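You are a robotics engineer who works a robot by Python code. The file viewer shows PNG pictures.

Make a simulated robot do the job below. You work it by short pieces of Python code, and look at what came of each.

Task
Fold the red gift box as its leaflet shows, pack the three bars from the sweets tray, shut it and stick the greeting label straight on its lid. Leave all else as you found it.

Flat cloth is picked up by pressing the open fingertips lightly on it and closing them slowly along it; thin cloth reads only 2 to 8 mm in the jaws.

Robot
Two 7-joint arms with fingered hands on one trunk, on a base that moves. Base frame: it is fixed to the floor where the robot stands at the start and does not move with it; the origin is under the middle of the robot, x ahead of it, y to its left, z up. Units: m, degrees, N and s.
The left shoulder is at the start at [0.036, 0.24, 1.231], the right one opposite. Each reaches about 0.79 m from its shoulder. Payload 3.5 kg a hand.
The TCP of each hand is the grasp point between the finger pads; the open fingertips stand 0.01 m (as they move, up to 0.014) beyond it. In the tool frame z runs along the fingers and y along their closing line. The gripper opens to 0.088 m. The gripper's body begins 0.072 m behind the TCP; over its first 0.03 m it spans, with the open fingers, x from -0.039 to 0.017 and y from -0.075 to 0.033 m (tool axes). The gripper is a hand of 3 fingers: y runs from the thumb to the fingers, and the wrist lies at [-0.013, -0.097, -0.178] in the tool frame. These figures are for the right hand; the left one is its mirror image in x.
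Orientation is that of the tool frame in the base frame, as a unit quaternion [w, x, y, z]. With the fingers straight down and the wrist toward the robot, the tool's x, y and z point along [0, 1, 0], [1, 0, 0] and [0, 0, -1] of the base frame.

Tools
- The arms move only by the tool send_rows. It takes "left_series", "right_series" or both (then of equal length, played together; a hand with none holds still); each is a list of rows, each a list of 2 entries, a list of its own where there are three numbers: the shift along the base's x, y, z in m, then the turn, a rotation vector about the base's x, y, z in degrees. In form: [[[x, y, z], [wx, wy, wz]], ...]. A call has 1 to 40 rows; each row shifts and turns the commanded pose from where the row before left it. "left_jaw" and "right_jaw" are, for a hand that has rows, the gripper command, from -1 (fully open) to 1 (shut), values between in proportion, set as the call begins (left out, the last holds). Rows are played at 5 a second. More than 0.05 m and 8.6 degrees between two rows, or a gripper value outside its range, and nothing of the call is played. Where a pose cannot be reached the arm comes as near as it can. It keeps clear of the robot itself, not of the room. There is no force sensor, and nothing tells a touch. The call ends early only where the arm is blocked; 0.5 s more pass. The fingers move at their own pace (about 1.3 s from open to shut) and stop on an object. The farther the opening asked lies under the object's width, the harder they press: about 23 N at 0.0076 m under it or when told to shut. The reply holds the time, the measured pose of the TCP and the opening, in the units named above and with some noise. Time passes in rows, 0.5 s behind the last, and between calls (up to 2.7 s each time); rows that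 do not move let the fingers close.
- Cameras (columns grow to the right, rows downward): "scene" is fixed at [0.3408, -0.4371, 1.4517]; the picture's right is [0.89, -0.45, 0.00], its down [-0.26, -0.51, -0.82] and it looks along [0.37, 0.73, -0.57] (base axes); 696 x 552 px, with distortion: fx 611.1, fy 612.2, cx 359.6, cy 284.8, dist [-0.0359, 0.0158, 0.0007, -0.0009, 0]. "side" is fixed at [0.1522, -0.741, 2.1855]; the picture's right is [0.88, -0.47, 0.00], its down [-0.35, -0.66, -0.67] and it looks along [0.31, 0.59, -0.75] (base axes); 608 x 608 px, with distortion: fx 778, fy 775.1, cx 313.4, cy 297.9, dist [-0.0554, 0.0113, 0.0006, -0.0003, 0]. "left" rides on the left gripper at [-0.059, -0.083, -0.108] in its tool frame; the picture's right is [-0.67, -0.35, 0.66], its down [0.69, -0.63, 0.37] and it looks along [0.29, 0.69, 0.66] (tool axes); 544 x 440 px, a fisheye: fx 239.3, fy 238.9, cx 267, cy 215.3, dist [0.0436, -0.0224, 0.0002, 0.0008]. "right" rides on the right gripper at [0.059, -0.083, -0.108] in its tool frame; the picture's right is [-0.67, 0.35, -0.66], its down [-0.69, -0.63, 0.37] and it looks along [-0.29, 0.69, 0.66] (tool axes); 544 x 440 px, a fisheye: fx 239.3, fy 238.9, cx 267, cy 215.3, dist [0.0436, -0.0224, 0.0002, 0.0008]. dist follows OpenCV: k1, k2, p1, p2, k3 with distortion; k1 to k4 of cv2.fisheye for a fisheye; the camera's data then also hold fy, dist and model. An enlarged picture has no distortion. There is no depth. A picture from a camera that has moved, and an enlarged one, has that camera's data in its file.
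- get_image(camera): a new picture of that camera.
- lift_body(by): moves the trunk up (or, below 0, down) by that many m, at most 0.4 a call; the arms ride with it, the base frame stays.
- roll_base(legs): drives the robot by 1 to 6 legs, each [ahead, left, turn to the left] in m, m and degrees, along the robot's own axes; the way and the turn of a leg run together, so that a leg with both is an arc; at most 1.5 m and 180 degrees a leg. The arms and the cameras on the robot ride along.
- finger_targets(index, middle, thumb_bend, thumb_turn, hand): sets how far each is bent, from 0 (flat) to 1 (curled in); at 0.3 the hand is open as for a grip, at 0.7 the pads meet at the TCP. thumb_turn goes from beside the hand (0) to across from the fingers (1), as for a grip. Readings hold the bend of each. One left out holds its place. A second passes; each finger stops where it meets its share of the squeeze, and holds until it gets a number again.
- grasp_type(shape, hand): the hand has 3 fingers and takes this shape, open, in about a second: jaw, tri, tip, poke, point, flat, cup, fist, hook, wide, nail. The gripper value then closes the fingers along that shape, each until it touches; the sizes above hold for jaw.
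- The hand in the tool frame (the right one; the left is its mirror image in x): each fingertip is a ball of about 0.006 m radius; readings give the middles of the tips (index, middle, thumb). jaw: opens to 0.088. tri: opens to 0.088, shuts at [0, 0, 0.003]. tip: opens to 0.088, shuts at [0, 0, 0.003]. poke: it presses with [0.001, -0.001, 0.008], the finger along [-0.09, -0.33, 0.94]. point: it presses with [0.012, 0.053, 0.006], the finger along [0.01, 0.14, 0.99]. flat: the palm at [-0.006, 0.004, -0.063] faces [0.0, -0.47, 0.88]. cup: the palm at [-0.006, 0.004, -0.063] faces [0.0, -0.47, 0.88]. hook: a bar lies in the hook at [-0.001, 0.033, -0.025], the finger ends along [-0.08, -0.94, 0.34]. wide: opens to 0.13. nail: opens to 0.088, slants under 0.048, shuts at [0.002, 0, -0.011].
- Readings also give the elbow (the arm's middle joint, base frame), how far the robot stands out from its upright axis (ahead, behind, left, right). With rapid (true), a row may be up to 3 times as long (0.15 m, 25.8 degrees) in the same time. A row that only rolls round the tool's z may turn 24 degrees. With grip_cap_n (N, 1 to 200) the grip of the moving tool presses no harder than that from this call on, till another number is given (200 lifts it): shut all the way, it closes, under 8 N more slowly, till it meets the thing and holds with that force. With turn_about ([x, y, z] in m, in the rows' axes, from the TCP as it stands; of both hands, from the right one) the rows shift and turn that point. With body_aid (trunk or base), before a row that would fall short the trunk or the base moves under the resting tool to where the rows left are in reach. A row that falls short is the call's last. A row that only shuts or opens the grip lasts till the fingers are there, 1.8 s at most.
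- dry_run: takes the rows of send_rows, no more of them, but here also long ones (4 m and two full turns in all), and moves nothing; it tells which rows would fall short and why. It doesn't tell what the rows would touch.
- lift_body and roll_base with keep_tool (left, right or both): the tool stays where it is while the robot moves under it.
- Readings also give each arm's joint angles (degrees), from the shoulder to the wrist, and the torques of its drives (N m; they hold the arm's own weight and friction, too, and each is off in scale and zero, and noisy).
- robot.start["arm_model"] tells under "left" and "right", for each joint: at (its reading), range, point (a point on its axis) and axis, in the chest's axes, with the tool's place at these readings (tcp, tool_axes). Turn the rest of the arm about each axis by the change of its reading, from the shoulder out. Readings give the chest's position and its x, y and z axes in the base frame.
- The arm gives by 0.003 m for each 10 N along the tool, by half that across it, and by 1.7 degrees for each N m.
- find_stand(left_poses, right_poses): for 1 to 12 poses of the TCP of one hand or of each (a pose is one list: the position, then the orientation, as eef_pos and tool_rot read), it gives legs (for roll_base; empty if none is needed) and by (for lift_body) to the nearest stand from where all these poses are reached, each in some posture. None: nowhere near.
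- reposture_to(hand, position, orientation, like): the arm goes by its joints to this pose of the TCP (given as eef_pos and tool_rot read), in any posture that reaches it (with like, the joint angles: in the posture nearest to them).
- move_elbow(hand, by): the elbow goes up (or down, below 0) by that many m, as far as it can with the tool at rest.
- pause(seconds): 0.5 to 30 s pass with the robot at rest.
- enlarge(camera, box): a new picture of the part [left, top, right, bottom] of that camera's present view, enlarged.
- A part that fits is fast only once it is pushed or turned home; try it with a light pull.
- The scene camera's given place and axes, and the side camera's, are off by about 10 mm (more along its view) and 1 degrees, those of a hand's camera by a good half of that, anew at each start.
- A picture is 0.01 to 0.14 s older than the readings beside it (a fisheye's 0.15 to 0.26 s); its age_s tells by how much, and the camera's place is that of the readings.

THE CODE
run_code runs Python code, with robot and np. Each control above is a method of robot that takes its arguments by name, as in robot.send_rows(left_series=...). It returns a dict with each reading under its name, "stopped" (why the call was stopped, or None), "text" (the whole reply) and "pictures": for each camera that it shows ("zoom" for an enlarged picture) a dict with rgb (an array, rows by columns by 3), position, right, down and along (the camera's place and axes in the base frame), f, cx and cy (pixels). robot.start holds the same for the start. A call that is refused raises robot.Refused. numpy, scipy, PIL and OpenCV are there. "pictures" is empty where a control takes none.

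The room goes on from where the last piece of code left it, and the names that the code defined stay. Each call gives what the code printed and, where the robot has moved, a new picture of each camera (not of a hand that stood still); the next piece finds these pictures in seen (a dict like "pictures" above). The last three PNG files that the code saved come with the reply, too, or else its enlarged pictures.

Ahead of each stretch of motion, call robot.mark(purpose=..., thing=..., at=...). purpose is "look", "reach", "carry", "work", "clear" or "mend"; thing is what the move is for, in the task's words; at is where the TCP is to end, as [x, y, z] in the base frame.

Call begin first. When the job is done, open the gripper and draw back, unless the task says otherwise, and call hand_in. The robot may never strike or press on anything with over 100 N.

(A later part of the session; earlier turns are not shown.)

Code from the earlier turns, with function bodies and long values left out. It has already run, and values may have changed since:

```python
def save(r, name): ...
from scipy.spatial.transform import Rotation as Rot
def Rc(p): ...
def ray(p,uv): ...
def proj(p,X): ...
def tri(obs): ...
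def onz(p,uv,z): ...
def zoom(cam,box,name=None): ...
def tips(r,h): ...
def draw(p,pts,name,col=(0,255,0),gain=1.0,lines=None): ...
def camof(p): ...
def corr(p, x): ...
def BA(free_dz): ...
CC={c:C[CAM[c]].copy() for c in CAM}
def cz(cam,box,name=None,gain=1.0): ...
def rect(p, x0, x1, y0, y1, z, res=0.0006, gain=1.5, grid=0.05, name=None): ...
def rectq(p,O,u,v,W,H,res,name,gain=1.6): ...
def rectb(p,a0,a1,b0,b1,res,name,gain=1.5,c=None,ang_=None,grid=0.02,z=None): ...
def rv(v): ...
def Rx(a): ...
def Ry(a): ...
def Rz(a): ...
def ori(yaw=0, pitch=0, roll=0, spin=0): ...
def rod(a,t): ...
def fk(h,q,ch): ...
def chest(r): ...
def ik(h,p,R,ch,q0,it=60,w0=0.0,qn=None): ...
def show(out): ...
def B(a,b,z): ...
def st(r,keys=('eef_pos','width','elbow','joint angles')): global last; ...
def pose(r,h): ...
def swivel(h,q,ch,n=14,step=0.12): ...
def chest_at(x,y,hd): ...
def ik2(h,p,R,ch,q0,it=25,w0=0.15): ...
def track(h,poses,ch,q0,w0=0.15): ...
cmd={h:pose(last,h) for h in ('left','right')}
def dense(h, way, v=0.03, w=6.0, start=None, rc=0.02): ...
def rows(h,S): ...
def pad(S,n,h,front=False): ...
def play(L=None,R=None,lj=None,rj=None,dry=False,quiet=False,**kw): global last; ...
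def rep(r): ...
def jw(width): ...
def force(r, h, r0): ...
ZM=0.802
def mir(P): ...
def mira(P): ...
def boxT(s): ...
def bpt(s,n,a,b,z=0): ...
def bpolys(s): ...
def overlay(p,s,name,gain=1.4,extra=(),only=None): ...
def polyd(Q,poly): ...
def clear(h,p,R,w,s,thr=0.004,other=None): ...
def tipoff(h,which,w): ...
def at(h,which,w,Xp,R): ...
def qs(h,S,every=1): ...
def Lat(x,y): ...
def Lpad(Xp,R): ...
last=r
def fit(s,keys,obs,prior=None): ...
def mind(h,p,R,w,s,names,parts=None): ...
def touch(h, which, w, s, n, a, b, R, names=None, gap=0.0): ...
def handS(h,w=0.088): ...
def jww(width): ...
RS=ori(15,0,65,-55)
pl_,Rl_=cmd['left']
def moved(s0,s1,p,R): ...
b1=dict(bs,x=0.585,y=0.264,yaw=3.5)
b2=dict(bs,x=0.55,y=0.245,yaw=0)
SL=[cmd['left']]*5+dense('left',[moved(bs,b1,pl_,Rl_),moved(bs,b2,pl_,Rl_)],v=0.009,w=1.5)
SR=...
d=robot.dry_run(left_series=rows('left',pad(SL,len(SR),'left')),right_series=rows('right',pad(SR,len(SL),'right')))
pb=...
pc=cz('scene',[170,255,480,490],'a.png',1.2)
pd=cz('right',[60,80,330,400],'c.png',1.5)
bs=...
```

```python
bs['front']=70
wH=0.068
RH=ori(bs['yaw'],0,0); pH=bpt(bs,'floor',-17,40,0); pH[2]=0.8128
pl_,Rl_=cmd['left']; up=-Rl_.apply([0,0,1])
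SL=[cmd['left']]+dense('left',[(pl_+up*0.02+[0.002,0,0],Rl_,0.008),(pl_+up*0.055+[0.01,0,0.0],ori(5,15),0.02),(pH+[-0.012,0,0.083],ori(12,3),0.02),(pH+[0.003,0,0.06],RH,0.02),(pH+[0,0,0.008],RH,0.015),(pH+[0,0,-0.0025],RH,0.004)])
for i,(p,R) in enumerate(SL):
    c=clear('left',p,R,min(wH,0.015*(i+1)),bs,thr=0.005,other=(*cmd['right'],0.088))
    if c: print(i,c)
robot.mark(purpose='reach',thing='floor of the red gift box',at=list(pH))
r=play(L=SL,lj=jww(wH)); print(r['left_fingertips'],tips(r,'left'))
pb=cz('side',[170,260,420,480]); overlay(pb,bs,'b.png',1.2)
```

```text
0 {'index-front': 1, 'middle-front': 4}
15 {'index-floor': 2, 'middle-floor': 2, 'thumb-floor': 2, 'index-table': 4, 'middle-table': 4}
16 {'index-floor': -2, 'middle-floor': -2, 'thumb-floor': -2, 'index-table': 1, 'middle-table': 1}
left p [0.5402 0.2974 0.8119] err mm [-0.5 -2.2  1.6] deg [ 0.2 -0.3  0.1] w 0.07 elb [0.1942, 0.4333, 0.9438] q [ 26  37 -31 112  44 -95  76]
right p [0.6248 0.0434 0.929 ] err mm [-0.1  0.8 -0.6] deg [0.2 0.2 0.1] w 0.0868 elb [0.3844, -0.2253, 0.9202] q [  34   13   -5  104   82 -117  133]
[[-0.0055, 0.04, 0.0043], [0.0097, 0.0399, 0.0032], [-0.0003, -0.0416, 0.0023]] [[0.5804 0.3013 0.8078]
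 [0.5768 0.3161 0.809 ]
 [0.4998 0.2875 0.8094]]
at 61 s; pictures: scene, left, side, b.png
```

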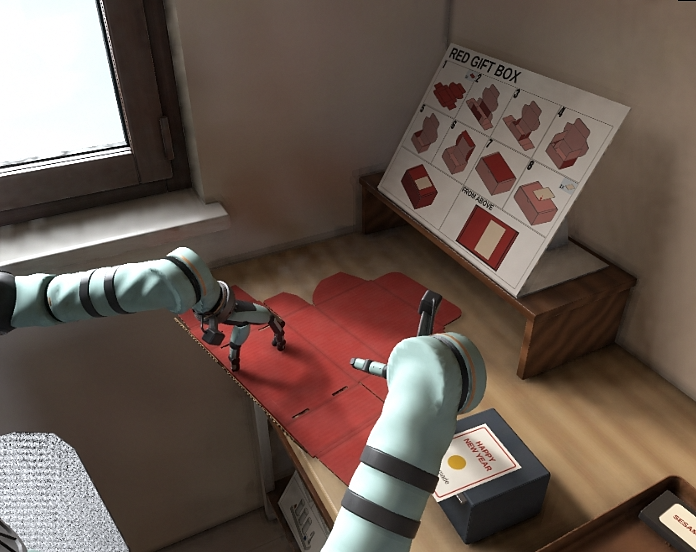

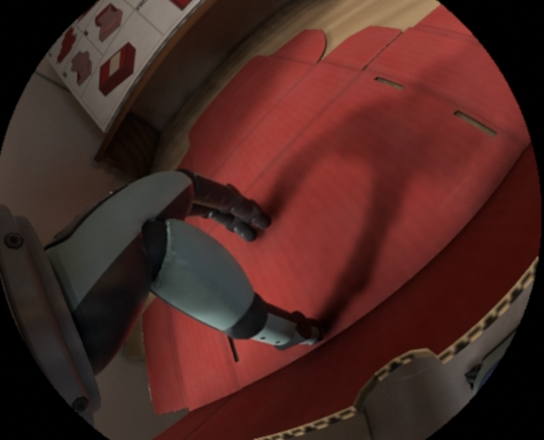

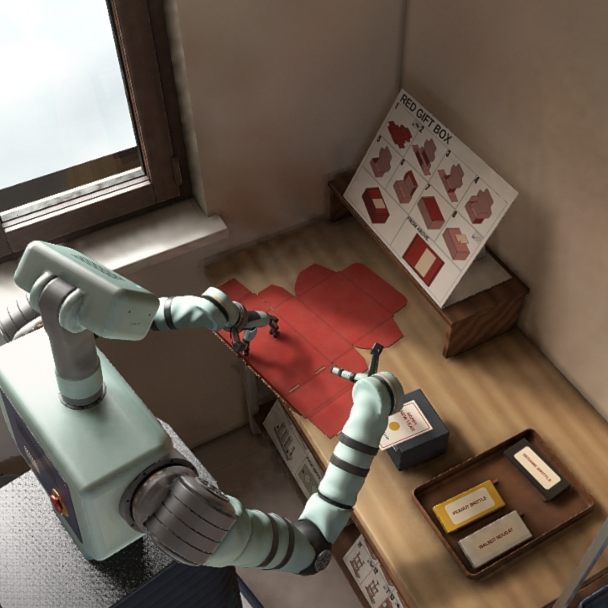

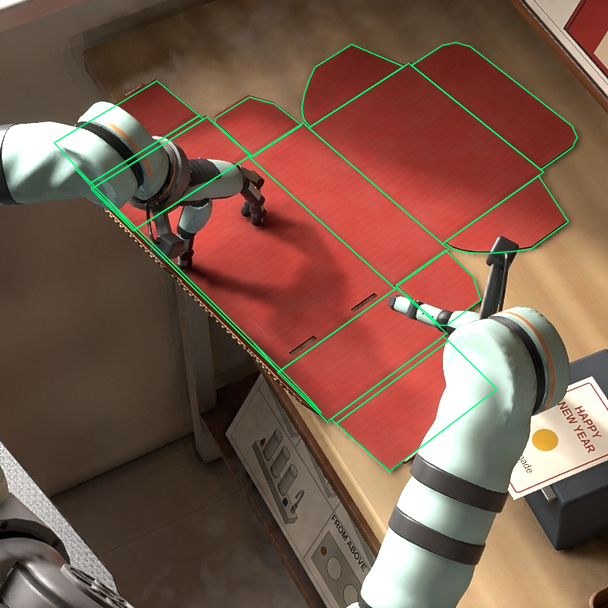

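```python
piv=np.array([0.523,0,0.8007])
pl0,Rl0=cmd['left']; pl0=pl0+[0,0,-0.0012]
def tilted(t): Rt=Ry(-t); return (piv+Rt.apply(pl0-piv),Rt*Rl0)
SL=[tilted(t) for t in np.linspace(1.5,22,9)]
robot.mark(purpose='work',thing='red gift box blank',at=list(SL[-1][0]))
r=play(L=SL); print(tips(r,'left'))
pb=cz('side',[170,220,430,480],'b.png',1.2)
pd=cz('right',[60,40,330,400],'c.png',1.5)
```

```text
left p [0.5337 0.298  0.817 ] err mm [-2.6 -1.6  1.9] deg [-0.3  0.2 -0.3] w 0.0689 elb [0.1309, 0.4373, 0.9308] q [ 14  40 -33 119  12 -68  79]
right p [0.625  0.0435 0.9289] err mm [ 0.1  0.9 -0.7] deg [0.2 0.2 0.1] w 0.0868 elb [0.3844, -0.2253, 0.9202] q [  34   13   -5  103   82 -117  132]
[[0.5721 0.3025 0.8271]
 [0.5685 0.3157 0.8273]
 [0.4994 0.2897 0.8002]]
at 63 s; pictures: scene, left, side, b.png, c.png
```

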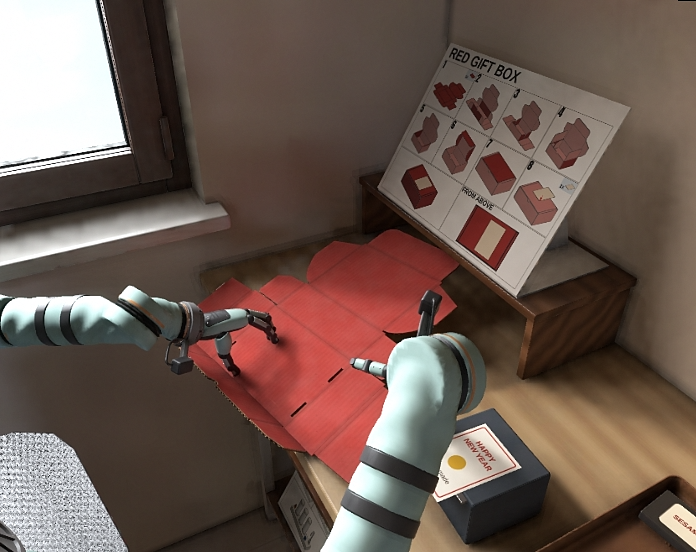

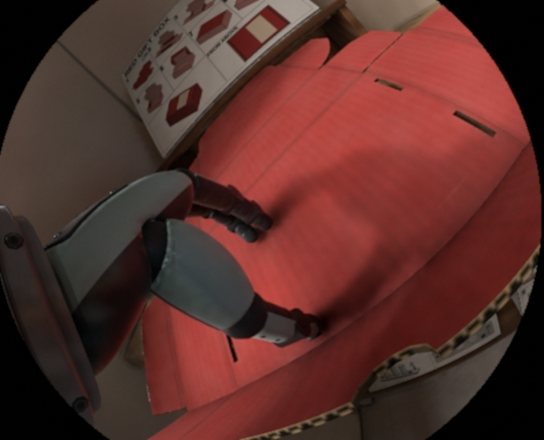

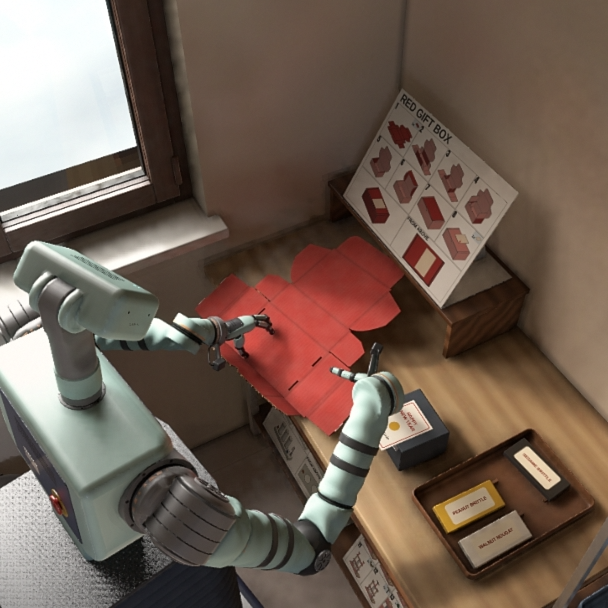

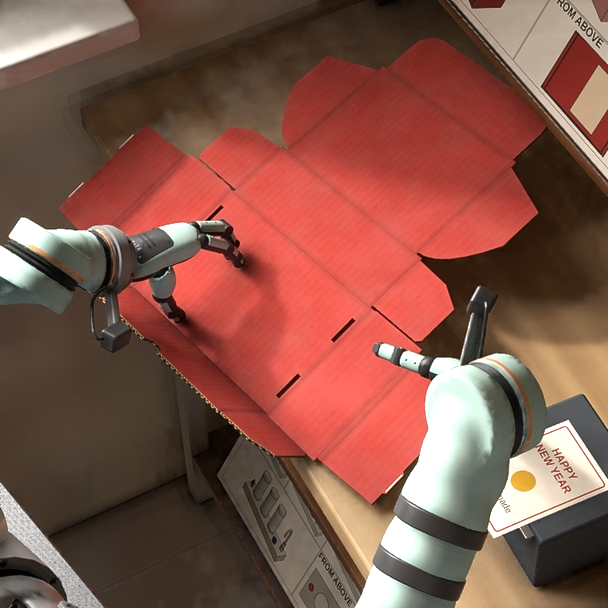

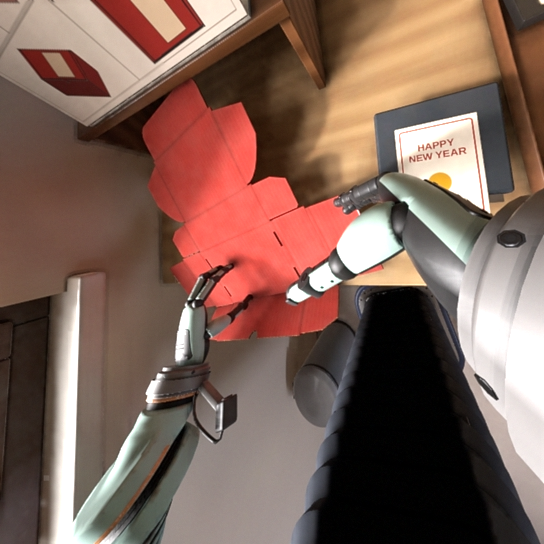

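```python
bt=fit(dict(bs,tilt=21,roll=-5,z=0.818,x=0.563),['x','y','z','yaw','tilt','roll','back','lid','oR'],[(pb,'floor',(-36.5,-100.5,1.4),(288,386)),(pb,'floor',(36.5,-100.5,1.4),(343,330)),(pb,'floor',(36.5,100.5,1.4),(214,213)),(pb,'dR',(244,-156,1.4),(538,212)),(pb,'iR',(-63,-247.5,1.4),(371,503)),(pb,'dL',(244,156,1.4),(326,57)),(pb,'eBR',(119,-168,1.4),(452,307)),(pb,'dR',(139,-97,1.4),(418,257)),
(pd,'dR',(244,-156,1.4),(241,102)),(pd,'eBR',(119,-168,1.4),(286,178)),(pd,'floor',(36.5,-100.5,1.4),(277,239)),(pd,'dR',(139,-97,1.4),(248,184)),(pd,'dL',(139,97,1.4),(183,222))])
overlay(pb,bt,'b.png',1.2)
P=bpolys(bt); print(P['eBR'],P['back'],P['tuck'],P['iR'])
```

```text
{'x': 0.5648, 'y': 0.2652, 'z': 0.8162, 'yaw': 14.2, 'tilt': 21.8, 'roll': -4.4, 'back': -8.0, 'lid': 1.9, 'oR': 1.6} res [ 1  0  0 -1 -1  2  1  0  0  0  1 -3  2  1  0 -4  0  1 -1  2  1  2  0  2  3  1]
[[0.6523 0.18   0.85  ]
 [0.6652 0.1218 0.8542]
 [0.6699 0.1188 0.8554]
 [0.7105 0.1286 0.8657]
 [0.7176 0.1549 0.8672]
 [0.7109 0.194  0.8648]] [[0.6498 0.1779 0.8494]
 [0.6041 0.3838 0.8344]
 [0.6683 0.3992 0.8507]
 [0.714  0.1934 0.8657]] [[0.8356 0.236  0.9008]
 [0.7954 0.4171 0.8877]
 [0.8356 0.4269 0.8993]
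 [0.8491 0.424  0.9032]
 [0.8587 0.412  0.9061]
 [0.8902 0.2698 0.9164]
 [0.8867 0.2546 0.9155]
 [0.8759 0.2458 0.9124]] [[0.5439 0.0735 0.8064]
 [0.5602 0.0099 0.8139]
 [0.6736 0.0385 0.8608]
 [0.6627 0.1034 0.8555]]
at 63 s; pictures: b.png
```

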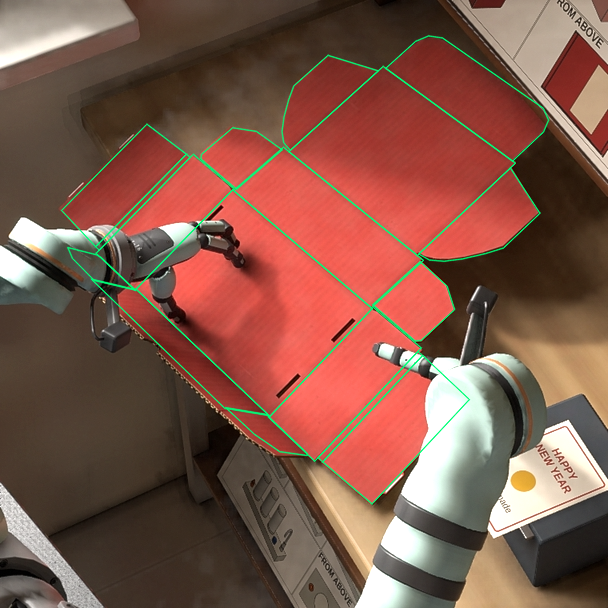

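```python
bs['front']=64; bt['front']=64
bf=dict(bs,yaw=14.0,x=0.5675,y=0.265)
def tiltstate(t,**kw):
    Rt=Ry(-t); R0,t0=boxT(bf)['floor']; Rn=Rt*Rot.from_matrix(R0); c=piv+Rt.apply(t0-piv); e=Rn.as_euler('ZYX',degrees=True)
    return dict(bf,x=c[0],y=c[1],z=c[2],yaw=e[0],tilt=-e[1],roll=e[2],**kw)
print(tiltstate(22))
def score(h,p,R,w,s,ok,other=None):
    c=clear(h,p,R,w,s,thr=0.02,other=other); v=[(x-20 if k.startswith('HANDS') else x) for k,x in c.items() if k not in ok]
    return min(v+[20]),c
for t,th in [(22,-8),(11,20),(0,50),(0,85),(0,120)]:
    s=tiltstate(t,back=th); res=[]
    for yw in (0,14,28):
        for ro in (60,68,76):
            for sp in range(-85,31,15):
                R=ori(yw,0,ro,sp); p,_=at('right','fingers',0.088,bpt(s,'back',122,-90,-9),R)
                sc,c=score('right',p,R,0.088,s,('index-back','middle-back','index-lid','middle-lid'),other=(*tilted(t),wH)); res.append((sc,yw,ro,sp,{k:v for k,v in c.items() if v<6}))
    res.sort(key=lambda x:-x[0]); print(t,th)
    for x in res[:5]: print('   ',x)
```

```text
{'x': np.float64(0.5637726929567813), 'y': np.float64(0.265), 'yaw': np.float64(15.051292145247688), 'front': 64, 'eFR': 0, 'eFL': 0, 'z': np.float64(0.8185753324179449), 'tilt': np.float64(21.314018566715667), 'roll': np.float64(-5.582516626402984)}
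22 -8
    (-6, 0, 68, -40, {'index-back': -7, 'middle-back': 1, 'index-eBR': -3, 'middle-eBR': -6, 'index-lid': 3})
    (-6, 14, 68, -55, {'index-back': -8, 'middle-back': 1, 'index-eBR': -4, 'middle-eBR': -6, 'index-lid': 1, 'index-dR': 3})
    (-6, 28, 60, -25, {'index-back': -8, 'middle-back': 1, 'index-eBR': -2, 'middle-eBR': -6, 'index-lid': 3})
    (-6, 28, 68, -70, {'index-back': -9, 'middle-back': 0, 'index-eBR': -6, 'middle-eBR': -6, 'index-lid': -3, 'index-dR': -1})
    (-7, 0, 68, -25, {'index-back': -8, 'middle-back': 2, 'index-eBR': -3, 'middle-eBR': -7, 'index-lid': 4})
11 20
    (-6, 0, 76, -40, {'index-back': -8, 'middle-back': 0, 'index-eBR': -5, 'middle-eBR': -6, 'index-lid': 2, 'index-dR': 4})
    (-6, 14, 68, -40, {'index-back': -8, 'middle-back': 1, 'index-eBR': -4, 'middle-eBR': -6, 'index-lid': 0, 'index-dR': 2})
    (-6, 28, 60, -40, {'index-back': -8, 'middle-back': 1, 'index-eBR': -3, 'middle-eBR': -6, 'index-lid': -3, 'index-dR': -1})
    (-7, 0, 60, -85, {'index-back': -7, 'middle-back': -8, 'index-eBR': -7, 'middle-eBR': -7, 'index-lid': -2, 'index-dR': -1})
    (-7, 0, 76, -25, {'index-back': -8, 'middle-back': 2, 'index-eBR': -4, 'middle-eBR': -7, 'index-lid': 3, 'index-dR': 5})
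0 50
    (-5, 28, 60, -25, {'index-back': -9, 'middle-back': 2, 'index-eBR': -5, 'middle-eBR': -3, 'index-lid': -4, 'index-dR': -3})
    (-5, 28, 60, -10, {'index-back': -8, 'middle-back': 4, 'index-eBR': -5, 'middle-eBR': -2, 'index-lid': -3, 'index-dR': -1, 'middle-dR': 5})
    (-6, 0, 60, -85, {'index-back': -8, 'middle-back': -8, 'index-eBR': -6, 'middle-eBR': -6, 'index-lid': -3, 'index-dR': -6})
    (-6, 0, 76, 5, {'index-back': -7, 'middle-back': 2, 'index-eBR': -3, 'middle-eBR': -6, 'index-lid': 3, 'wrist-iR': 0, 'wrist-table': 2})
    (-6, 14, 68, -25, {'index-back': -8, 'middle-back': 1, 'index-eBR': -5, 'middle-eBR': -6, 'index-lid': -2, 'index-dR': 0})
0 85
    (0, 28, 76, -40, {'index-back': 1, 'middle-back': -2, 'index-eBR': 2, 'middle-eBR': 0, 'index-lid': 3, 'index-dR': 0})
    (-1, 28, 76, -55, {'index-back': 4, 'middle-back': -3, 'index-eBR': 4, 'middle-eBR': -1, 'index-lid': 5, 'index-dR': 3, 'palm-dR': 3, 'thumb-dR': 5})
    (-1, 28, 76, -25, {'index-back': -1, 'middle-back': 0, 'index-eBR': -1, 'middle-eBR': 0, 'index-lid': 1, 'index-dR': -1})
    (-3, 28, 68, -40, {'index-back': 1, 'middle-back': -2, 'index-eBR': 2, 'middle-eBR': 1, 'index-lid': 2, 'index-dR': -3, 'palm-dR': 1})
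    (-5, 0, 60, 20, {'index-back': -8, 'middle-back': 1, 'index-eBR': -4, 'middle-eBR': -5, 'index-lid': -4, 'index-dR': -2, 'middle-dR': 5})
0 120
    (2, 28, 68, -10, {'index-back': 5, 'middle-back': -2, 'index-eBR': 5, 'middle-eBR': 2})
    (0, 14, 68, -10, {'index-back': 2, 'middle-back': -3, 'index-eBR': 3, 'middle-eBR': 0, 'index-lid': 3, 'index-dR': 0, 'palm-dR': 3})
    (0, 28, 60, -10, {'index-back': 5, 'middle-back': -2, 'middle-eBR': 3, 'index-lid': 5, 'palm-dR': 4, 'thumb-dR': 0})
    (-1, 28, 60, -85, {'middle-back': -4, 'middle-eBR': -1, 'middle-lid': 4})
    (-1, 28, 60, -70, {'middle-back': -5, 'middle-eBR': -1})
at 63 s; pictures: none, as the robot has not moved
```

```python
wR=0.064
plan=[(22,-8,(28,0,66,-58)),(16,6,(29,0,65,-52)),(10,21,(30,0,64,-46)),(5,36,(32,0,64,-40)),(0,52,(34,0,64,-35)),(0,68,(36,0,66,-30)),(0,85,(38,0,68,-25)),(0,102,(38,0,68,-15)),(0,120,(38,0,68,-5))]
way=[]
for t,th,o in plan:
    s=tiltstate(t,back=th); R=ori(*o); p,_=touch('right','fingers',wR,s,'back',122,-88,R,['back','lid']); way.append((p,R))
    print(t,th,np.round(p,3),clear('right',p,R,wR,s,thr=0.006,other=(*tilted(t),wH)),{k:v for k,v in clear('left',*tilted(t),wH,s,thr=0.01).items() if 'floor' not in k and 'table' not in k})
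p0,R0=way[0]; eb=boxT(bt)['floor'][0][:,1]
ent=[(p0-eb*0.115+[0,0,0.015],R0,0.02),(p0-eb*0.095+[0,0,-0.006],R0,0.015),(p0-eb*0.05+[0,0,-0.008],R0,0.015),(p0+[0,0,-0.004],R0,0.015)]
SRe=dense('right',ent); print(cmd['right'][0])
for i,(p,R) in enumerate(SRe): print(i,np.round(p,3),clear('right',p,R,wR,bt,thr=0.008))
qs('right',SRe+way,4)
```

```text
22 -8 [0.679 0.209 0.876] {'index-back': 0, 'index-eBR': -4, 'middle-eBR': -5, 'palm-eBR': 4, 'index-lid': 4, 'index-dR': -1} {'thumb-front': 5}
16 6 [0.681 0.208 0.869] {'index-back': 0, 'index-eBR': -2, 'middle-eBR': -3, 'palm-eBR': 6, 'index-lid': 3, 'index-dR': -2} {'thumb-front': 5}
10 21 [0.68  0.206 0.863] {'index-back': 0, 'index-eBR': 0, 'middle-eBR': 0, 'index-lid': 3, 'index-dR': -5} {'thumb-front': 5}
5 36 [0.676 0.202 0.861] {'index-back': 0, 'index-eBR': 1, 'middle-eBR': 4, 'index-lid': 1, 'index-dR': -7} {'thumb-front': 5}
0 52 [0.668 0.196 0.858] {'index-back': 0, 'index-eBR': 1, 'index-lid': 1, 'index-dR': -7, 'palm-dR': 4} {'thumb-front': 5}
0 68 [0.653 0.189 0.868] {'index-back': 0, 'middle-back': 1, 'index-eBR': 2, 'index-lid': 0, 'index-dR': -1, 'palm-dR': 3} {'thumb-front': 5}
0 85 [0.639 0.182 0.872] {'index-back': 2, 'middle-back': 0, 'index-eBR': 5, 'index-lid': 4, 'index-dR': 5} {'thumb-front': 5}
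0 102 [0.624 0.175 0.868] {'index-back': 4, 'middle-back': 0} {'thumb-front': 5}
0 120 [0.609 0.168 0.859] {'index-back': 5, 'middle-back': 0, 'wrist-disp': -9, 'wrist-label': -12} {'thumb-front': 5, 'middle-back': 1, 'index-lid': 5, 'middle-lid': 0, 'palm-lid': 0, 'wrist-tuck': 10}
[0.6249 0.0426 0.9296]
0 [0.64  0.053 0.924] {}
1 [0.655 0.063 0.918] {}
2 [0.67  0.074 0.912] {}
3 [0.685 0.084 0.906] {}
4 [0.7   0.094 0.901] {}
5 [0.702 0.104 0.891] {}
6 [0.7   0.113 0.881] {}
7 [0.698 0.125 0.876] {}
8 [0.695 0.139 0.874] {}
9 [0.692 0.153 0.872] {'index-eBR': 7}
10 [0.688 0.167 0.872] {'index-eBR': 4}
11 [0.685 0.181 0.872] {'index-eBR': 0, 'middle-eBR': 7}
12 [0.682 0.195 0.872] {'index-back': 6, 'index-eBR': -3, 'middle-eBR': 0, 'palm-eBR': 7, 'index-dR': 6}
13 [0.679 0.209 0.872] {'index-back': -1, 'index-eBR': -4, 'middle-eBR': -6, 'palm-eBR': 4, 'index-lid': 4, 'index-dR': -1}
3 [0.685 0.084 0.906] [ 51  24 -24  74  91 -91 113] err 0.000 0 elb [ 0.46 -0.24  0.99] wr [ 0.68 -0.06  1.05]
7 [0.698 0.125 0.876] [ 59  19 -31  56  93 -81 101] err 0.000 0 elb [ 0.48 -0.19  1.01] wr [ 0.7  -0.02  1.02]
11 [0.685 0.181 0.872] [ 63  13 -35  50  90 -76 102] err 0.000 0 elb [ 0.48 -0.15  1.02] wr [0.69 0.04 1.01]
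15 [0.681 0.208 0.869] [ 64   9 -34  46  86 -71  94] err 0.000 0 elb [ 0.47 -0.13  1.02] wr [0.68 0.06 1.01]
19 [0.653 0.189 0.868] [ 54  13 -32  58  92 -64  64] err 0.000 0 elb [ 0.45 -0.18  0.98] wr [0.67 0.02 0.97]
22 [0.609 0.168 0.859] [ 42  14 -28  66 106 -58  26] err 0.000 0 elb [ 0.41 -0.21  0.94] wr [ 0.63 -0.02  0.92]
at 63 s; pictures: none, as the robot has not moved
```

```python
plan=[(22,-8,(28,0,68,-58)),(16,6,(29,0,69,-54)),(10,21,(30,0,70,-50)),(5,36,(31,0,71,-47)),(0,52,(33,0,72,-45)),(0,68,(35,0,72,-42)),(0,85,(35,0,70,-36)),(0,102,(32,0,67,-30)),(0,117,(28,0,65,-25))]
way=[]
for t,th,o in plan:
    s=tiltstate(t,back=th); R=ori(*o); p,_=touch('right','fingers',wR,s,'back',120,-90,R,['back','lid']); way.append((p,R))
    print(t,th,np.round(p,3),clear('right',p,R,wR,s,thr=0.012,other=(*tilted(t),wH)),{k:v for k,v in clear('left',*tilted(t),wH,s,thr=0.005).items() if 'floor' not in k and 'table' not in k})
p0,R0=way[0]
ent=[(p0-eb*0.115+[0,0,0.015],R0,0.025),(p0-eb*0.095+[0,0,-0.006],R0,0.018),(p0-eb*0.05+[0,0,-0.008],R0,0.018),(p0+[0,0,-0.004],R0,0.018)]
SRe=dense('right',ent)
for i,(p,R) in enumerate(SRe): print(i,np.round(p,3),clear('right',p,R,wR,bt,thr=0.006))
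play(R=SRe+way,dry=True);
```

```text
22 -8 [0.678 0.206 0.877] {'index-back': 0, 'index-eBR': -6, 'middle-eBR': -5, 'palm-eBR': 3, 'index-lid': 5, 'index-dR': 2} {'thumb-front': 5}
16 6 [0.681 0.205 0.872] {'index-back': 0, 'middle-back': 12, 'index-eBR': -3, 'middle-eBR': -3, 'palm-eBR': 4, 'index-lid': 4, 'index-dR': 1} {'thumb-front': 5}
10 21 [0.68  0.202 0.868] {'index-back': 0, 'middle-back': 9, 'index-eBR': -2, 'middle-eBR': -1, 'palm-eBR': 6, 'index-lid': 3, 'index-dR': 0} {'thumb-front': 5}
5 36 [0.677 0.199 0.866] {'index-back': 0, 'middle-back': 7, 'index-eBR': 0, 'middle-eBR': 1, 'palm-eBR': 8, 'index-lid': 3, 'index-dR': -1} {'thumb-front': 5}
0 52 [0.67  0.195 0.864] {'index-back': 0, 'middle-back': 2, 'index-eBR': 0, 'middle-eBR': 4, 'palm-eBR': 11, 'index-lid': 2, 'index-dR': -1, 'palm-dR': 11} {'thumb-front': 5}
0 68 [0.657 0.19  0.873] {'index-back': 3, 'middle-back': 0, 'index-eBR': 3, 'middle-eBR': 4, 'index-lid': 4, 'index-dR': 4, 'palm-dR': 9} {'thumb-front': 5}
0 85 [0.643 0.185 0.876] {'index-back': 5, 'middle-back': 0, 'index-eBR': 7, 'middle-eBR': 5, 'index-lid': 7, 'index-dR': 8, 'palm-dR': 9, 'thumb-dR': 7} {'thumb-front': 5}
0 102 [0.626 0.182 0.874] {'index-back': 7, 'middle-back': 0, 'index-eBR': 10, 'middle-eBR': 5, 'index-lid': 10, 'index-dR': 11, 'palm-dR': 7, 'thumb-dR': -6} {'thumb-front': 5}
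0 117 [0.612 0.18  0.87 ] {'index-back': 9, 'middle-back': 0, 'middle-eBR': 5, 'palm-dR': 6, 'thumb-dR': -14} {'thumb-front': 5, 'middle-back': 5, 'middle-lid': 5}
0 [0.645 0.056 0.922] {}
1 [0.664 0.069 0.915] {}
2 [0.684 0.081 0.908] {}
3 [0.703 0.094 0.9  ] {}
4 [0.7   0.106 0.887] {}
5 [0.697 0.119 0.877] {}
6 [0.693 0.137 0.875] {}
7 [0.689 0.154 0.873] {'index-eBR': 5}
8 [0.686 0.171 0.873] {'index-eBR': 1}
9 [0.682 0.189 0.873] {'index-eBR': -4, 'middle-eBR': 1}
10 [0.678 0.206 0.873] {'index-back': 0, 'index-eBR': -5, 'middle-eBR': -6, 'palm-eBR': 3, 'index-lid': 5, 'index-dR': 1}
20 rows; every row is in reach
right fingertips at the last pose, as now bent (base frame): [[0.654, 0.198, 0.854], [0.654, 0.192, 0.842], [0.568, 0.168, 0.888]]
at 63 s; pictures: scene, side
```

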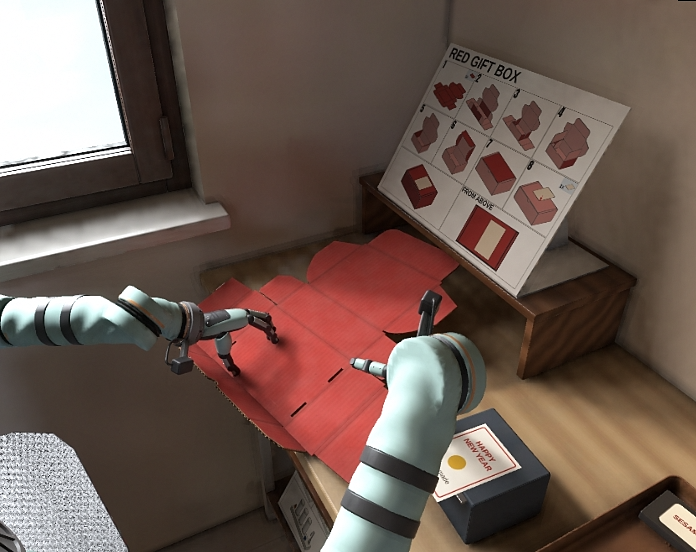

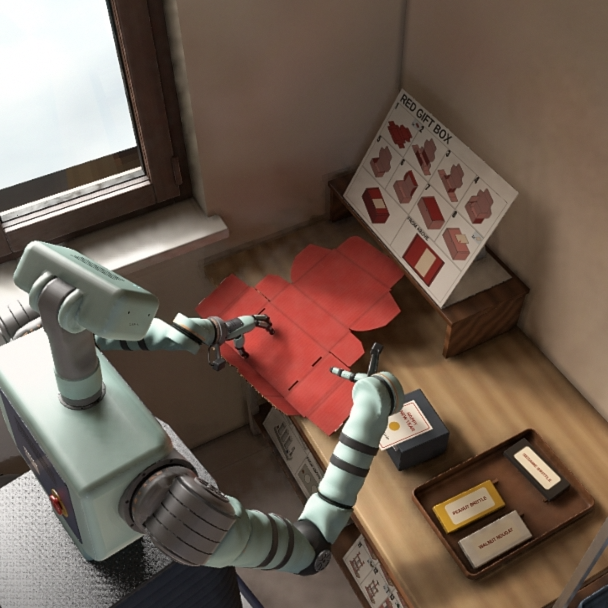

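```python
robot.mark(purpose='reach',thing='back wall of the red gift box',at=list(SRe[-1][0]))
r=play(R=SRe,rj=jw(wR)); print(tips(r,'right'))
pb=cz('side',[250,270,400,420]); overlay(pb,bt,'b.png',1.2,extra=tips(r,'right'))
pd=cz('right',[150,100,400,380]); overlay(pd,bt,'c.png',1.5,extra=tips(r,'right'))
for th in (102,116):
    s=tiltstate(0,back=th); res=[]
    for yw in (14,20,26,32):
        for ro in (62,66,70,74):
            for sp in range(-30,6,5):
                R=ori(yw,0,ro,sp); p,_=touch('right','fingers',wR,s,'back',120,-90,R,['back'])
                sc,c=score('right',p,R,wR,s,('index-back','middle-back','index-lid','middle-lid','middle-eBR','index-eBR'),other=(*tilted(0),wH)); res.append((sc,yw,ro,sp,{k:v for k,v in c.items() if v<9}))
    res.sort(key=lambda x:-x[0]); print(th)
    for x in res[:4]: print('   ',x)
```

```text
left p [0.5336 0.2972 0.8168] err mm [-2.7 -2.4  1.7] deg [-0.2  0.1 -0.3] w 0.0663 elb [0.1309, 0.4373, 0.9304] q [ 13  40 -33 119  11 -68  79]
right p [0.6804 0.2074 0.8722] err mm [ 2.6  1.5 -1.3] deg [0.1 0.1 0.2] w 0.064 elb [0.4588, -0.1155, 1.0122] q [ 62   3 -17  46  77 -82  99]
[[0.7052 0.2124 0.8442]
 [0.6959 0.2032 0.837 ]
 [0.6555 0.2111 0.9007]]
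102
    (9, 20, 70, -25, {'index-back': 7, 'middle-back': 0, 'index-eBR': 7, 'middle-eBR': 4, 'index-lid': 8})
    (9, 20, 74, -25, {'index-back': 7, 'middle-back': 0, 'index-eBR': 7, 'middle-eBR': 4})
    (9, 26, 70, -20, {'index-back': 6, 'middle-back': 0, 'index-eBR': 7, 'middle-eBR': 5, 'index-lid': 8})
    (8, 14, 74, -30, {'index-back': 7, 'middle-back': 0, 'index-eBR': 6, 'middle-eBR': -1, 'index-dR': 8})
116
    (9, 14, 70, -10, {'index-back': 7, 'middle-back': 0, 'index-eBR': 7, 'middle-eBR': 4})
    (9, 14, 74, -15, {'index-back': 8, 'middle-back': 0, 'index-eBR': 8, 'middle-eBR': 2})
    (9, 14, 74, -10, {'index-back': 7, 'middle-back': 0, 'index-eBR': 7, 'middle-eBR': 2})
    (9, 20, 66, -5, {'index-back': 6, 'middle-back': 0, 'index-eBR': 7, 'middle-eBR': 5, 'index-lid': 8})
at 66 s; pictures: scene, right, side, b.png, c.png
```

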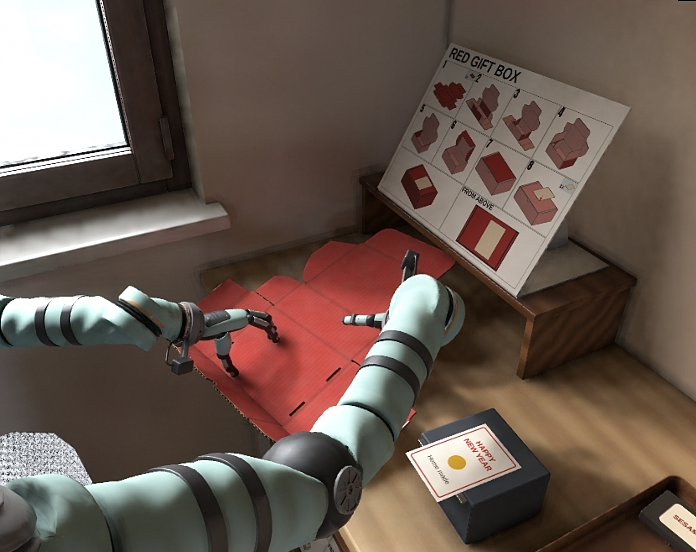

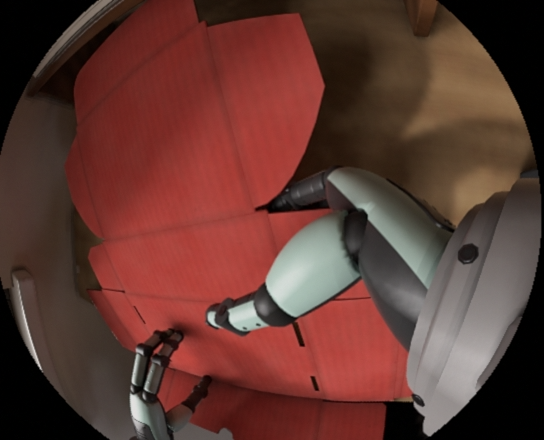

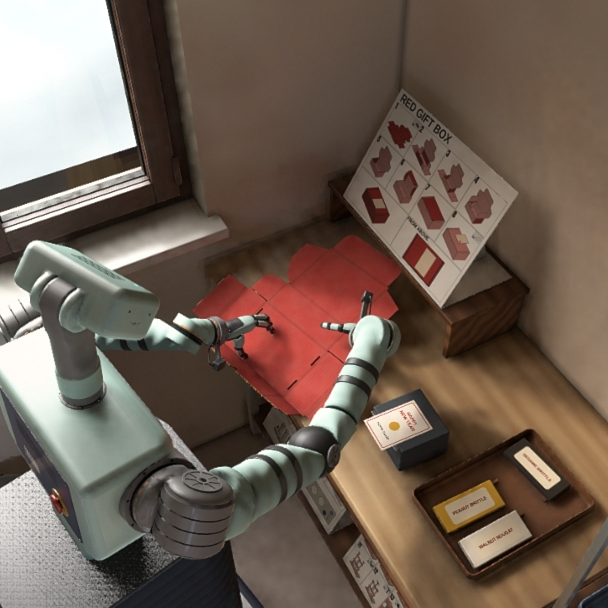

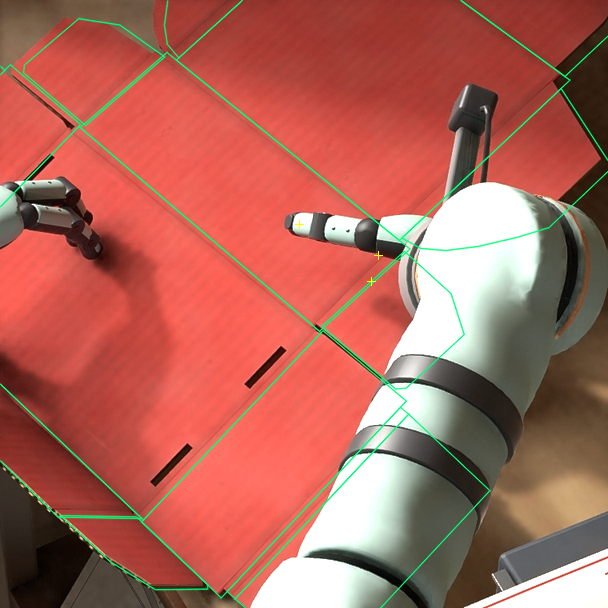

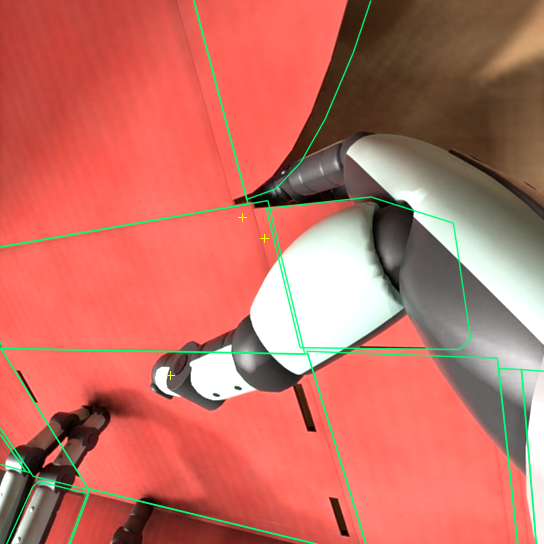

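```python
bt=fit(bt,['x','y','yaw'],[(pb,'floor',(-36.5,-100.5,1.4),(171,464)),(pb,'floor',(36.5,-100.5,1.4),(265,367)),(pb,'back',(72,104.3,1.4),(74,127)),(pd,'floor',(36.5,-100.5,1.4),(305,408)),(pd,'floor',(-36.5,-100.5,1.4),(339,517)),(pd,'dR',(139,-97,1.4),(235,201))])
bf=dict(bf,x=bt['x']+0.003,y=bt['y'],yaw=bt['yaw']-0.8)
plan=[(19,-1,(29,0,68,-56)),(15,8,(30,0,69,-54)),(10,21,(31,0,70,-50)),(5,36,(32,0,71,-47)),(0,52,(33,0,72,-45)),(0,68,(33,0,72,-41)),(0,85,(30,0,71,-33)),(0,102,(25,0,70,-22)),(0,117,(19,0,69,-10))]
way=[]
for t,th,o in plan:
    s=tiltstate(t,back=th); R=ori(*o); p,_=touch('right','fingers',wR,s,'back',120,-91,R,['back','lid']); way.append((p,R))
    print(t,th,np.round(p,3),clear('right',p,R,wR,s,thr=0.005,other=(*tilted(t),wH)))
def twice(S,h):
    out=[];p0,R0=cmd[h]
    for p,R in S:
        out+=[((p+p0)/2,Rot.from_rotvec((R*R0.inv()).as_rotvec()/2)*R0),(p,R)]; p0,R0=p,R
    return out
SL=twice([(tilted(t)[0]+[0,0,-0.001*(t<1)],tilted(t)[1]) for t,_,_ in plan],'left'); SR=twice(way,'right')
robot.mark(purpose='work',thing='back wall of the red gift box',at=list(SR[-1][0]))
r=play(L=SL,R=SR); print(tips(r,'right'),r['right_joint torques'])
s=tiltstate(0,back=117)
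pb=cz('side',[170,220,430,480]); overlay(pb,s,'b.png',1.2)
pa=cz('scene',[150,170,480,480]); overlay(pa,s,'a.png',1.2)
```

```text
{'x': 0.5623, 'y': 0.2672, 'yaw': 15.1} res [ 3  1  1 -2  1 -4 -1  4  1  0 -1  2]
19 -1 [0.678 0.207 0.875] {'index-back': 0, 'index-eBR': -4, 'middle-eBR': -5, 'palm-eBR': 4, 'index-lid': 5, 'index-dR': 1}
15 8 [0.679 0.206 0.871] {'index-back': 0, 'index-eBR': -3, 'middle-eBR': -3, 'index-lid': 4, 'index-dR': 1}
10 21 [0.679 0.204 0.867] {'index-back': 0, 'index-eBR': -1, 'middle-eBR': 0, 'index-lid': 4, 'index-dR': 0}
5 36 [0.675 0.201 0.866] {'index-back': 0, 'index-eBR': 0, 'middle-eBR': 2, 'index-lid': 3, 'index-dR': -1}
0 52 [0.668 0.197 0.864] {'index-back': 0, 'middle-back': 2, 'index-eBR': 0, 'middle-eBR': 4, 'index-lid': 2, 'index-dR': -1}
0 68 [0.655 0.192 0.872] {'index-back': 2, 'middle-back': 0, 'index-eBR': 2, 'middle-eBR': 4, 'index-lid': 4, 'index-dR': 3}
0 85 [0.639 0.188 0.874] {'index-back': 5, 'middle-back': 0, 'middle-eBR': 4}
0 102 [0.622 0.184 0.87 ] {'middle-back': 0, 'middle-eBR': 4}
0 117 [0.606 0.181 0.861] {'middle-back': 0, 'middle-eBR': 4}
left p [0.5398 0.2986 0.8139] err mm [-0.9 -1.   5.8] deg [ 0.2 -0.6 -0.1] w 0.0707 elb [0.1944, 0.4317, 0.9382] q [ 25  37 -31 113  43 -94  75]
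right p [0.608 0.181 0.861] err mm [ 1.7  0.1 -0.5] deg [ 0.1  0.3 -0.3] w 0.0627 elb [0.3715, -0.2166, 0.9082] q [ 33  13 -30  84  66 -43  63]
[[0.6413 0.1956 0.8588]
 [0.6424 0.19   0.8439]
 [0.57   0.1725 0.8672]] [11.77, -1.67, 1.3, 6.09, 0.58, 0.6, -0.2]
at 70 s; pictures: scene, right, left, side, b.png, a.png
```

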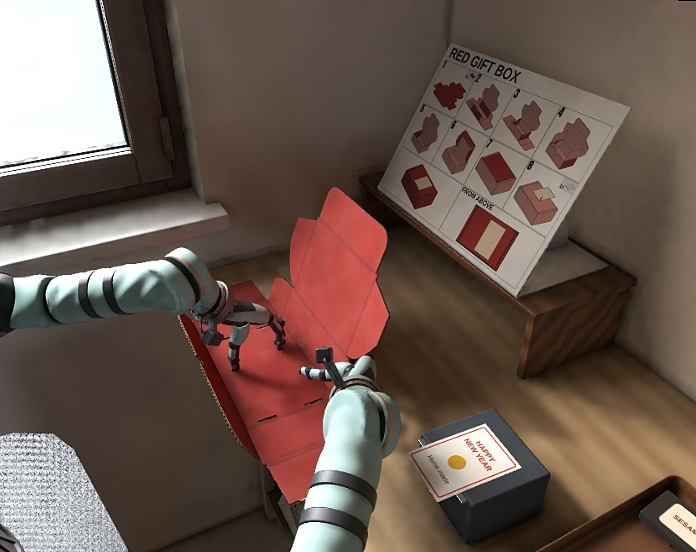

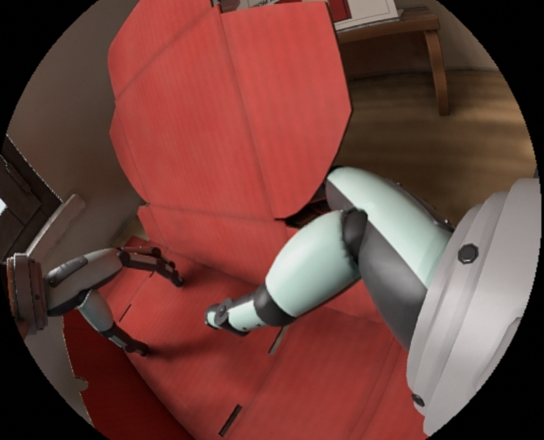

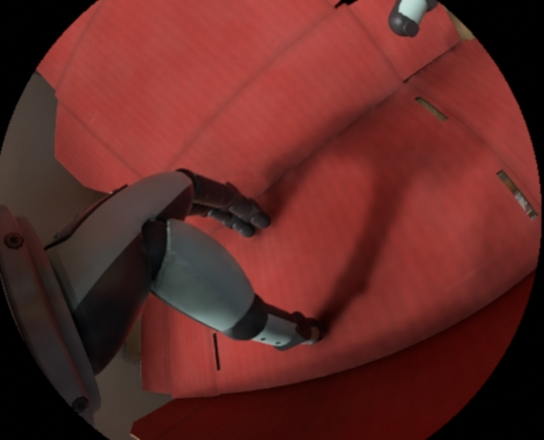

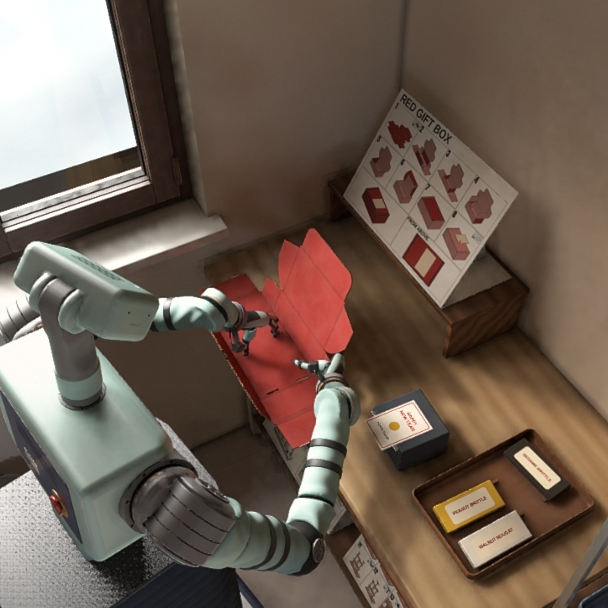

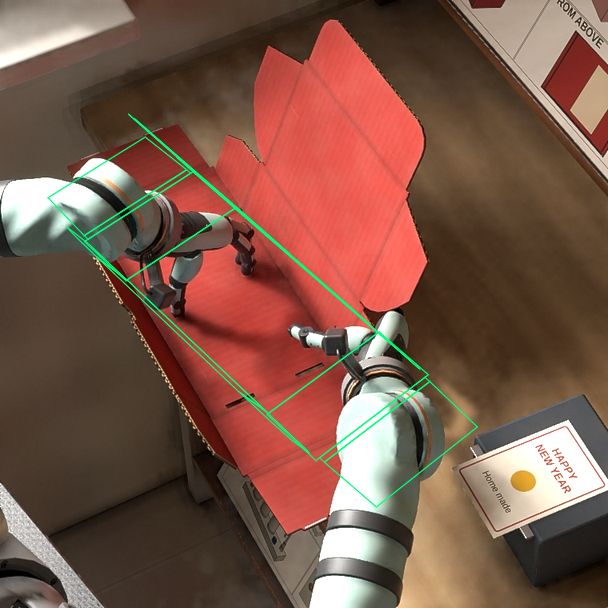

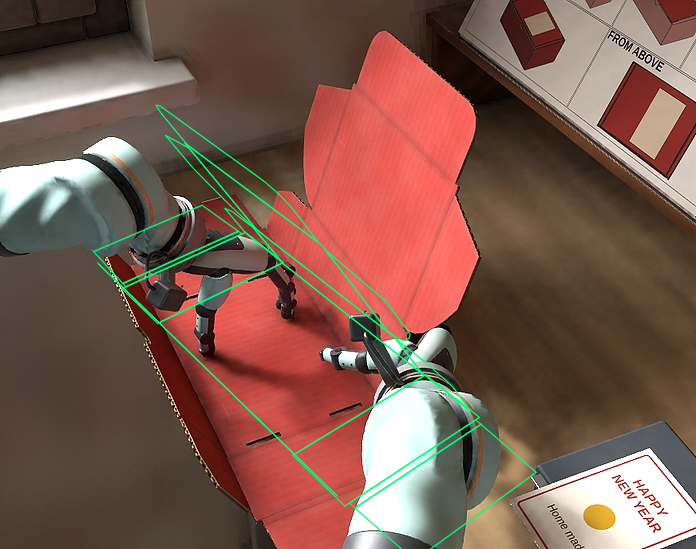

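```python
pl=cz('left',[60,0,540,440])
bs=fit(dict(bf,yaw=0,back=65,x=0.55),['x','y','yaw','back','lid','tilt','roll','z'],[(pb,'floor',(-36.5,-100.5,1.4),(240,401)),(pb,'floor',(36.5,-100.5,1.4),(310,370)),(pb,'iR',(-63,-247.5,1.4),(287,535)),(pb,'iL',(63,247.5,1.4),(176,124)),(pb,'dL',(244,156,1.4),(268,45)),(pb,'dR',(244,-156,1.4),(428,263)),(pb,'dR',(139,-97,1.4),(361,303)),
(pa,'floor',(-36.5,-100.5,1.4),(264,440)),(pa,'floor',(36.5,-100.5,1.4),(345,410)),(pa,'dL',(244,156,1.4),(319,86)),(pa,'dR',(244,-156,1.4),(479,259)),(pa,'eBL',(119,168,1.4),(279,191)),
(corr(seen['left'],CC['left']),'floor',(36.5,-100.5,1.4),(432,108)),(corr(seen['left'],CC['left']),'floor',(-36.5,100.5,1.4),(217,352))])
overlay(pb,bs,'b.png',1.2); overlay(pa,bs,'a.png',1.2)
def inbox(s,Xp): R,t=boxT(s)['floor']; return np.round((np.array(Xp)-t)@R*1000,0)
print(inbox(bs,tips(last,'left')),inbox(bs,tips(last,'right')))
```

```text
{'x': 0.5429, 'y': 0.2703, 'yaw': 0.7, 'back': 69.5, 'lid': 1.3, 'tilt': -0.5, 'roll': 0.2, 'z': 0.8039} res [ 0 -1  0  0  0 -1  3  0 -1  0  1  1 -1 -1 -1 -1  1  0 -2 -3  2  0  1  0  2  1  2  0]
[[ 37.  32.   8.]
 [ 39.  48.   6.]
 [-42.  20.   6.]] [[ 97. -76.  56.]
 [ 98. -81.  41.]
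 [ 25. -98.  64.]]
at 70 s; pictures: b.png, a.png
```

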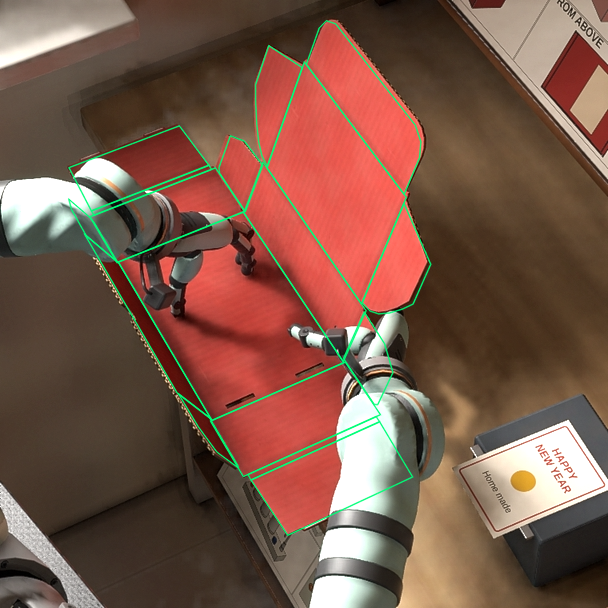

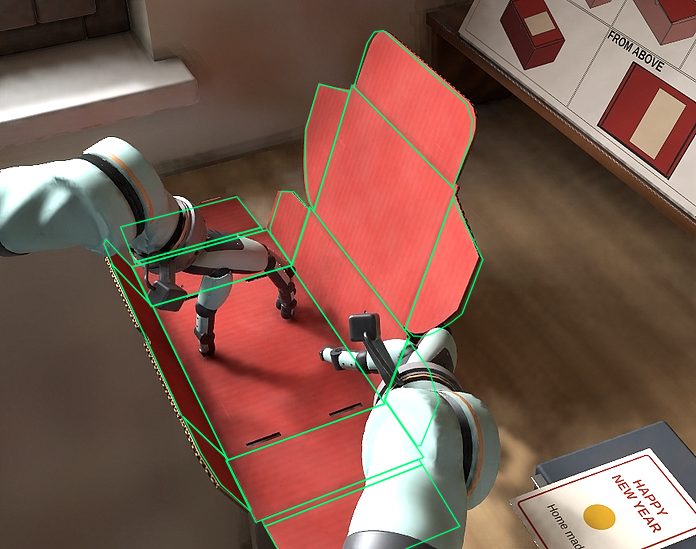

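```python
bs=dict(bs,tilt=0,roll=0,z=ZM,lid=0,x=0.5425,y=0.2695)
robot.mark(purpose='work',thing='back wall of the red gift box',at=list(cmd['right'][0]))
r=robot.pause(seconds=15); last=r; rep(r); print(r['right_joint torques'],r['left_joint torques'])
pa2=cz('scene',[150,170,480,480]); overlay(pa2,bs,'c.png',1.2)
way=[]
for th,o in [(58,(19,0,70,-25)),(45,(19,0,70,-38)),(32,(19,0,70,-48)),(24,(19,0,70,-52))]:
    s=dict(bs,back=th); R=ori(*o); p,_=touch('right','fingers',wR,s,'back',120,-88,R,['back','lid']); way.append((p,R,0.008))
    print(th,np.round(p,3),clear('right',p,R,wR,s,thr=0.004,other=(*cmd['left'],wH)))
```

```text
left p [0.5389 0.299  0.8125] err mm [-1.8 -0.6  4.4] deg [ 0.3 -0.5  0. ] w 0.0689 elb [0.1954, 0.4316, 0.9394] q [ 26  37 -31 112  44 -94  75]
right p [0.6076 0.1814 0.8602] err mm [ 1.3  0.5 -1.3] deg [ 0.4  0.4 -0.2] w 0.063 elb [0.3715, -0.2166, 0.9082] q [ 33  13 -30  84  66 -42  63]
[12.96, -1.82, 2.35, 6.76, 0.46, 0.66, -0.18] [3.87, 2.15, 0.76, 1.25, 0.87, 0.06, -0.02]
58 [0.616 0.175 0.857] {'index-back': 0, 'index-eBR': 0, 'index-lid': 1, 'index-dR': -1}
45 [0.629 0.179 0.853] {'index-back': 0, 'index-eBR': 0, 'middle-eBR': 4, 'index-lid': 2, 'index-dR': -3}
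32 [0.639 0.182 0.844] {'index-back': 0, 'index-eBR': 0, 'middle-eBR': 0, 'index-lid': 3, 'index-dR': -3, 'middle-table': 3}
24 [0.643 0.183 0.836] {'index-back': 0, 'index-eBR': -1, 'middle-eBR': -1, 'index-lid': 3, 'index-dR': -3, 'index-table': 3, 'middle-table': -6}
at 85 s; pictures: scene, side, c.png
```

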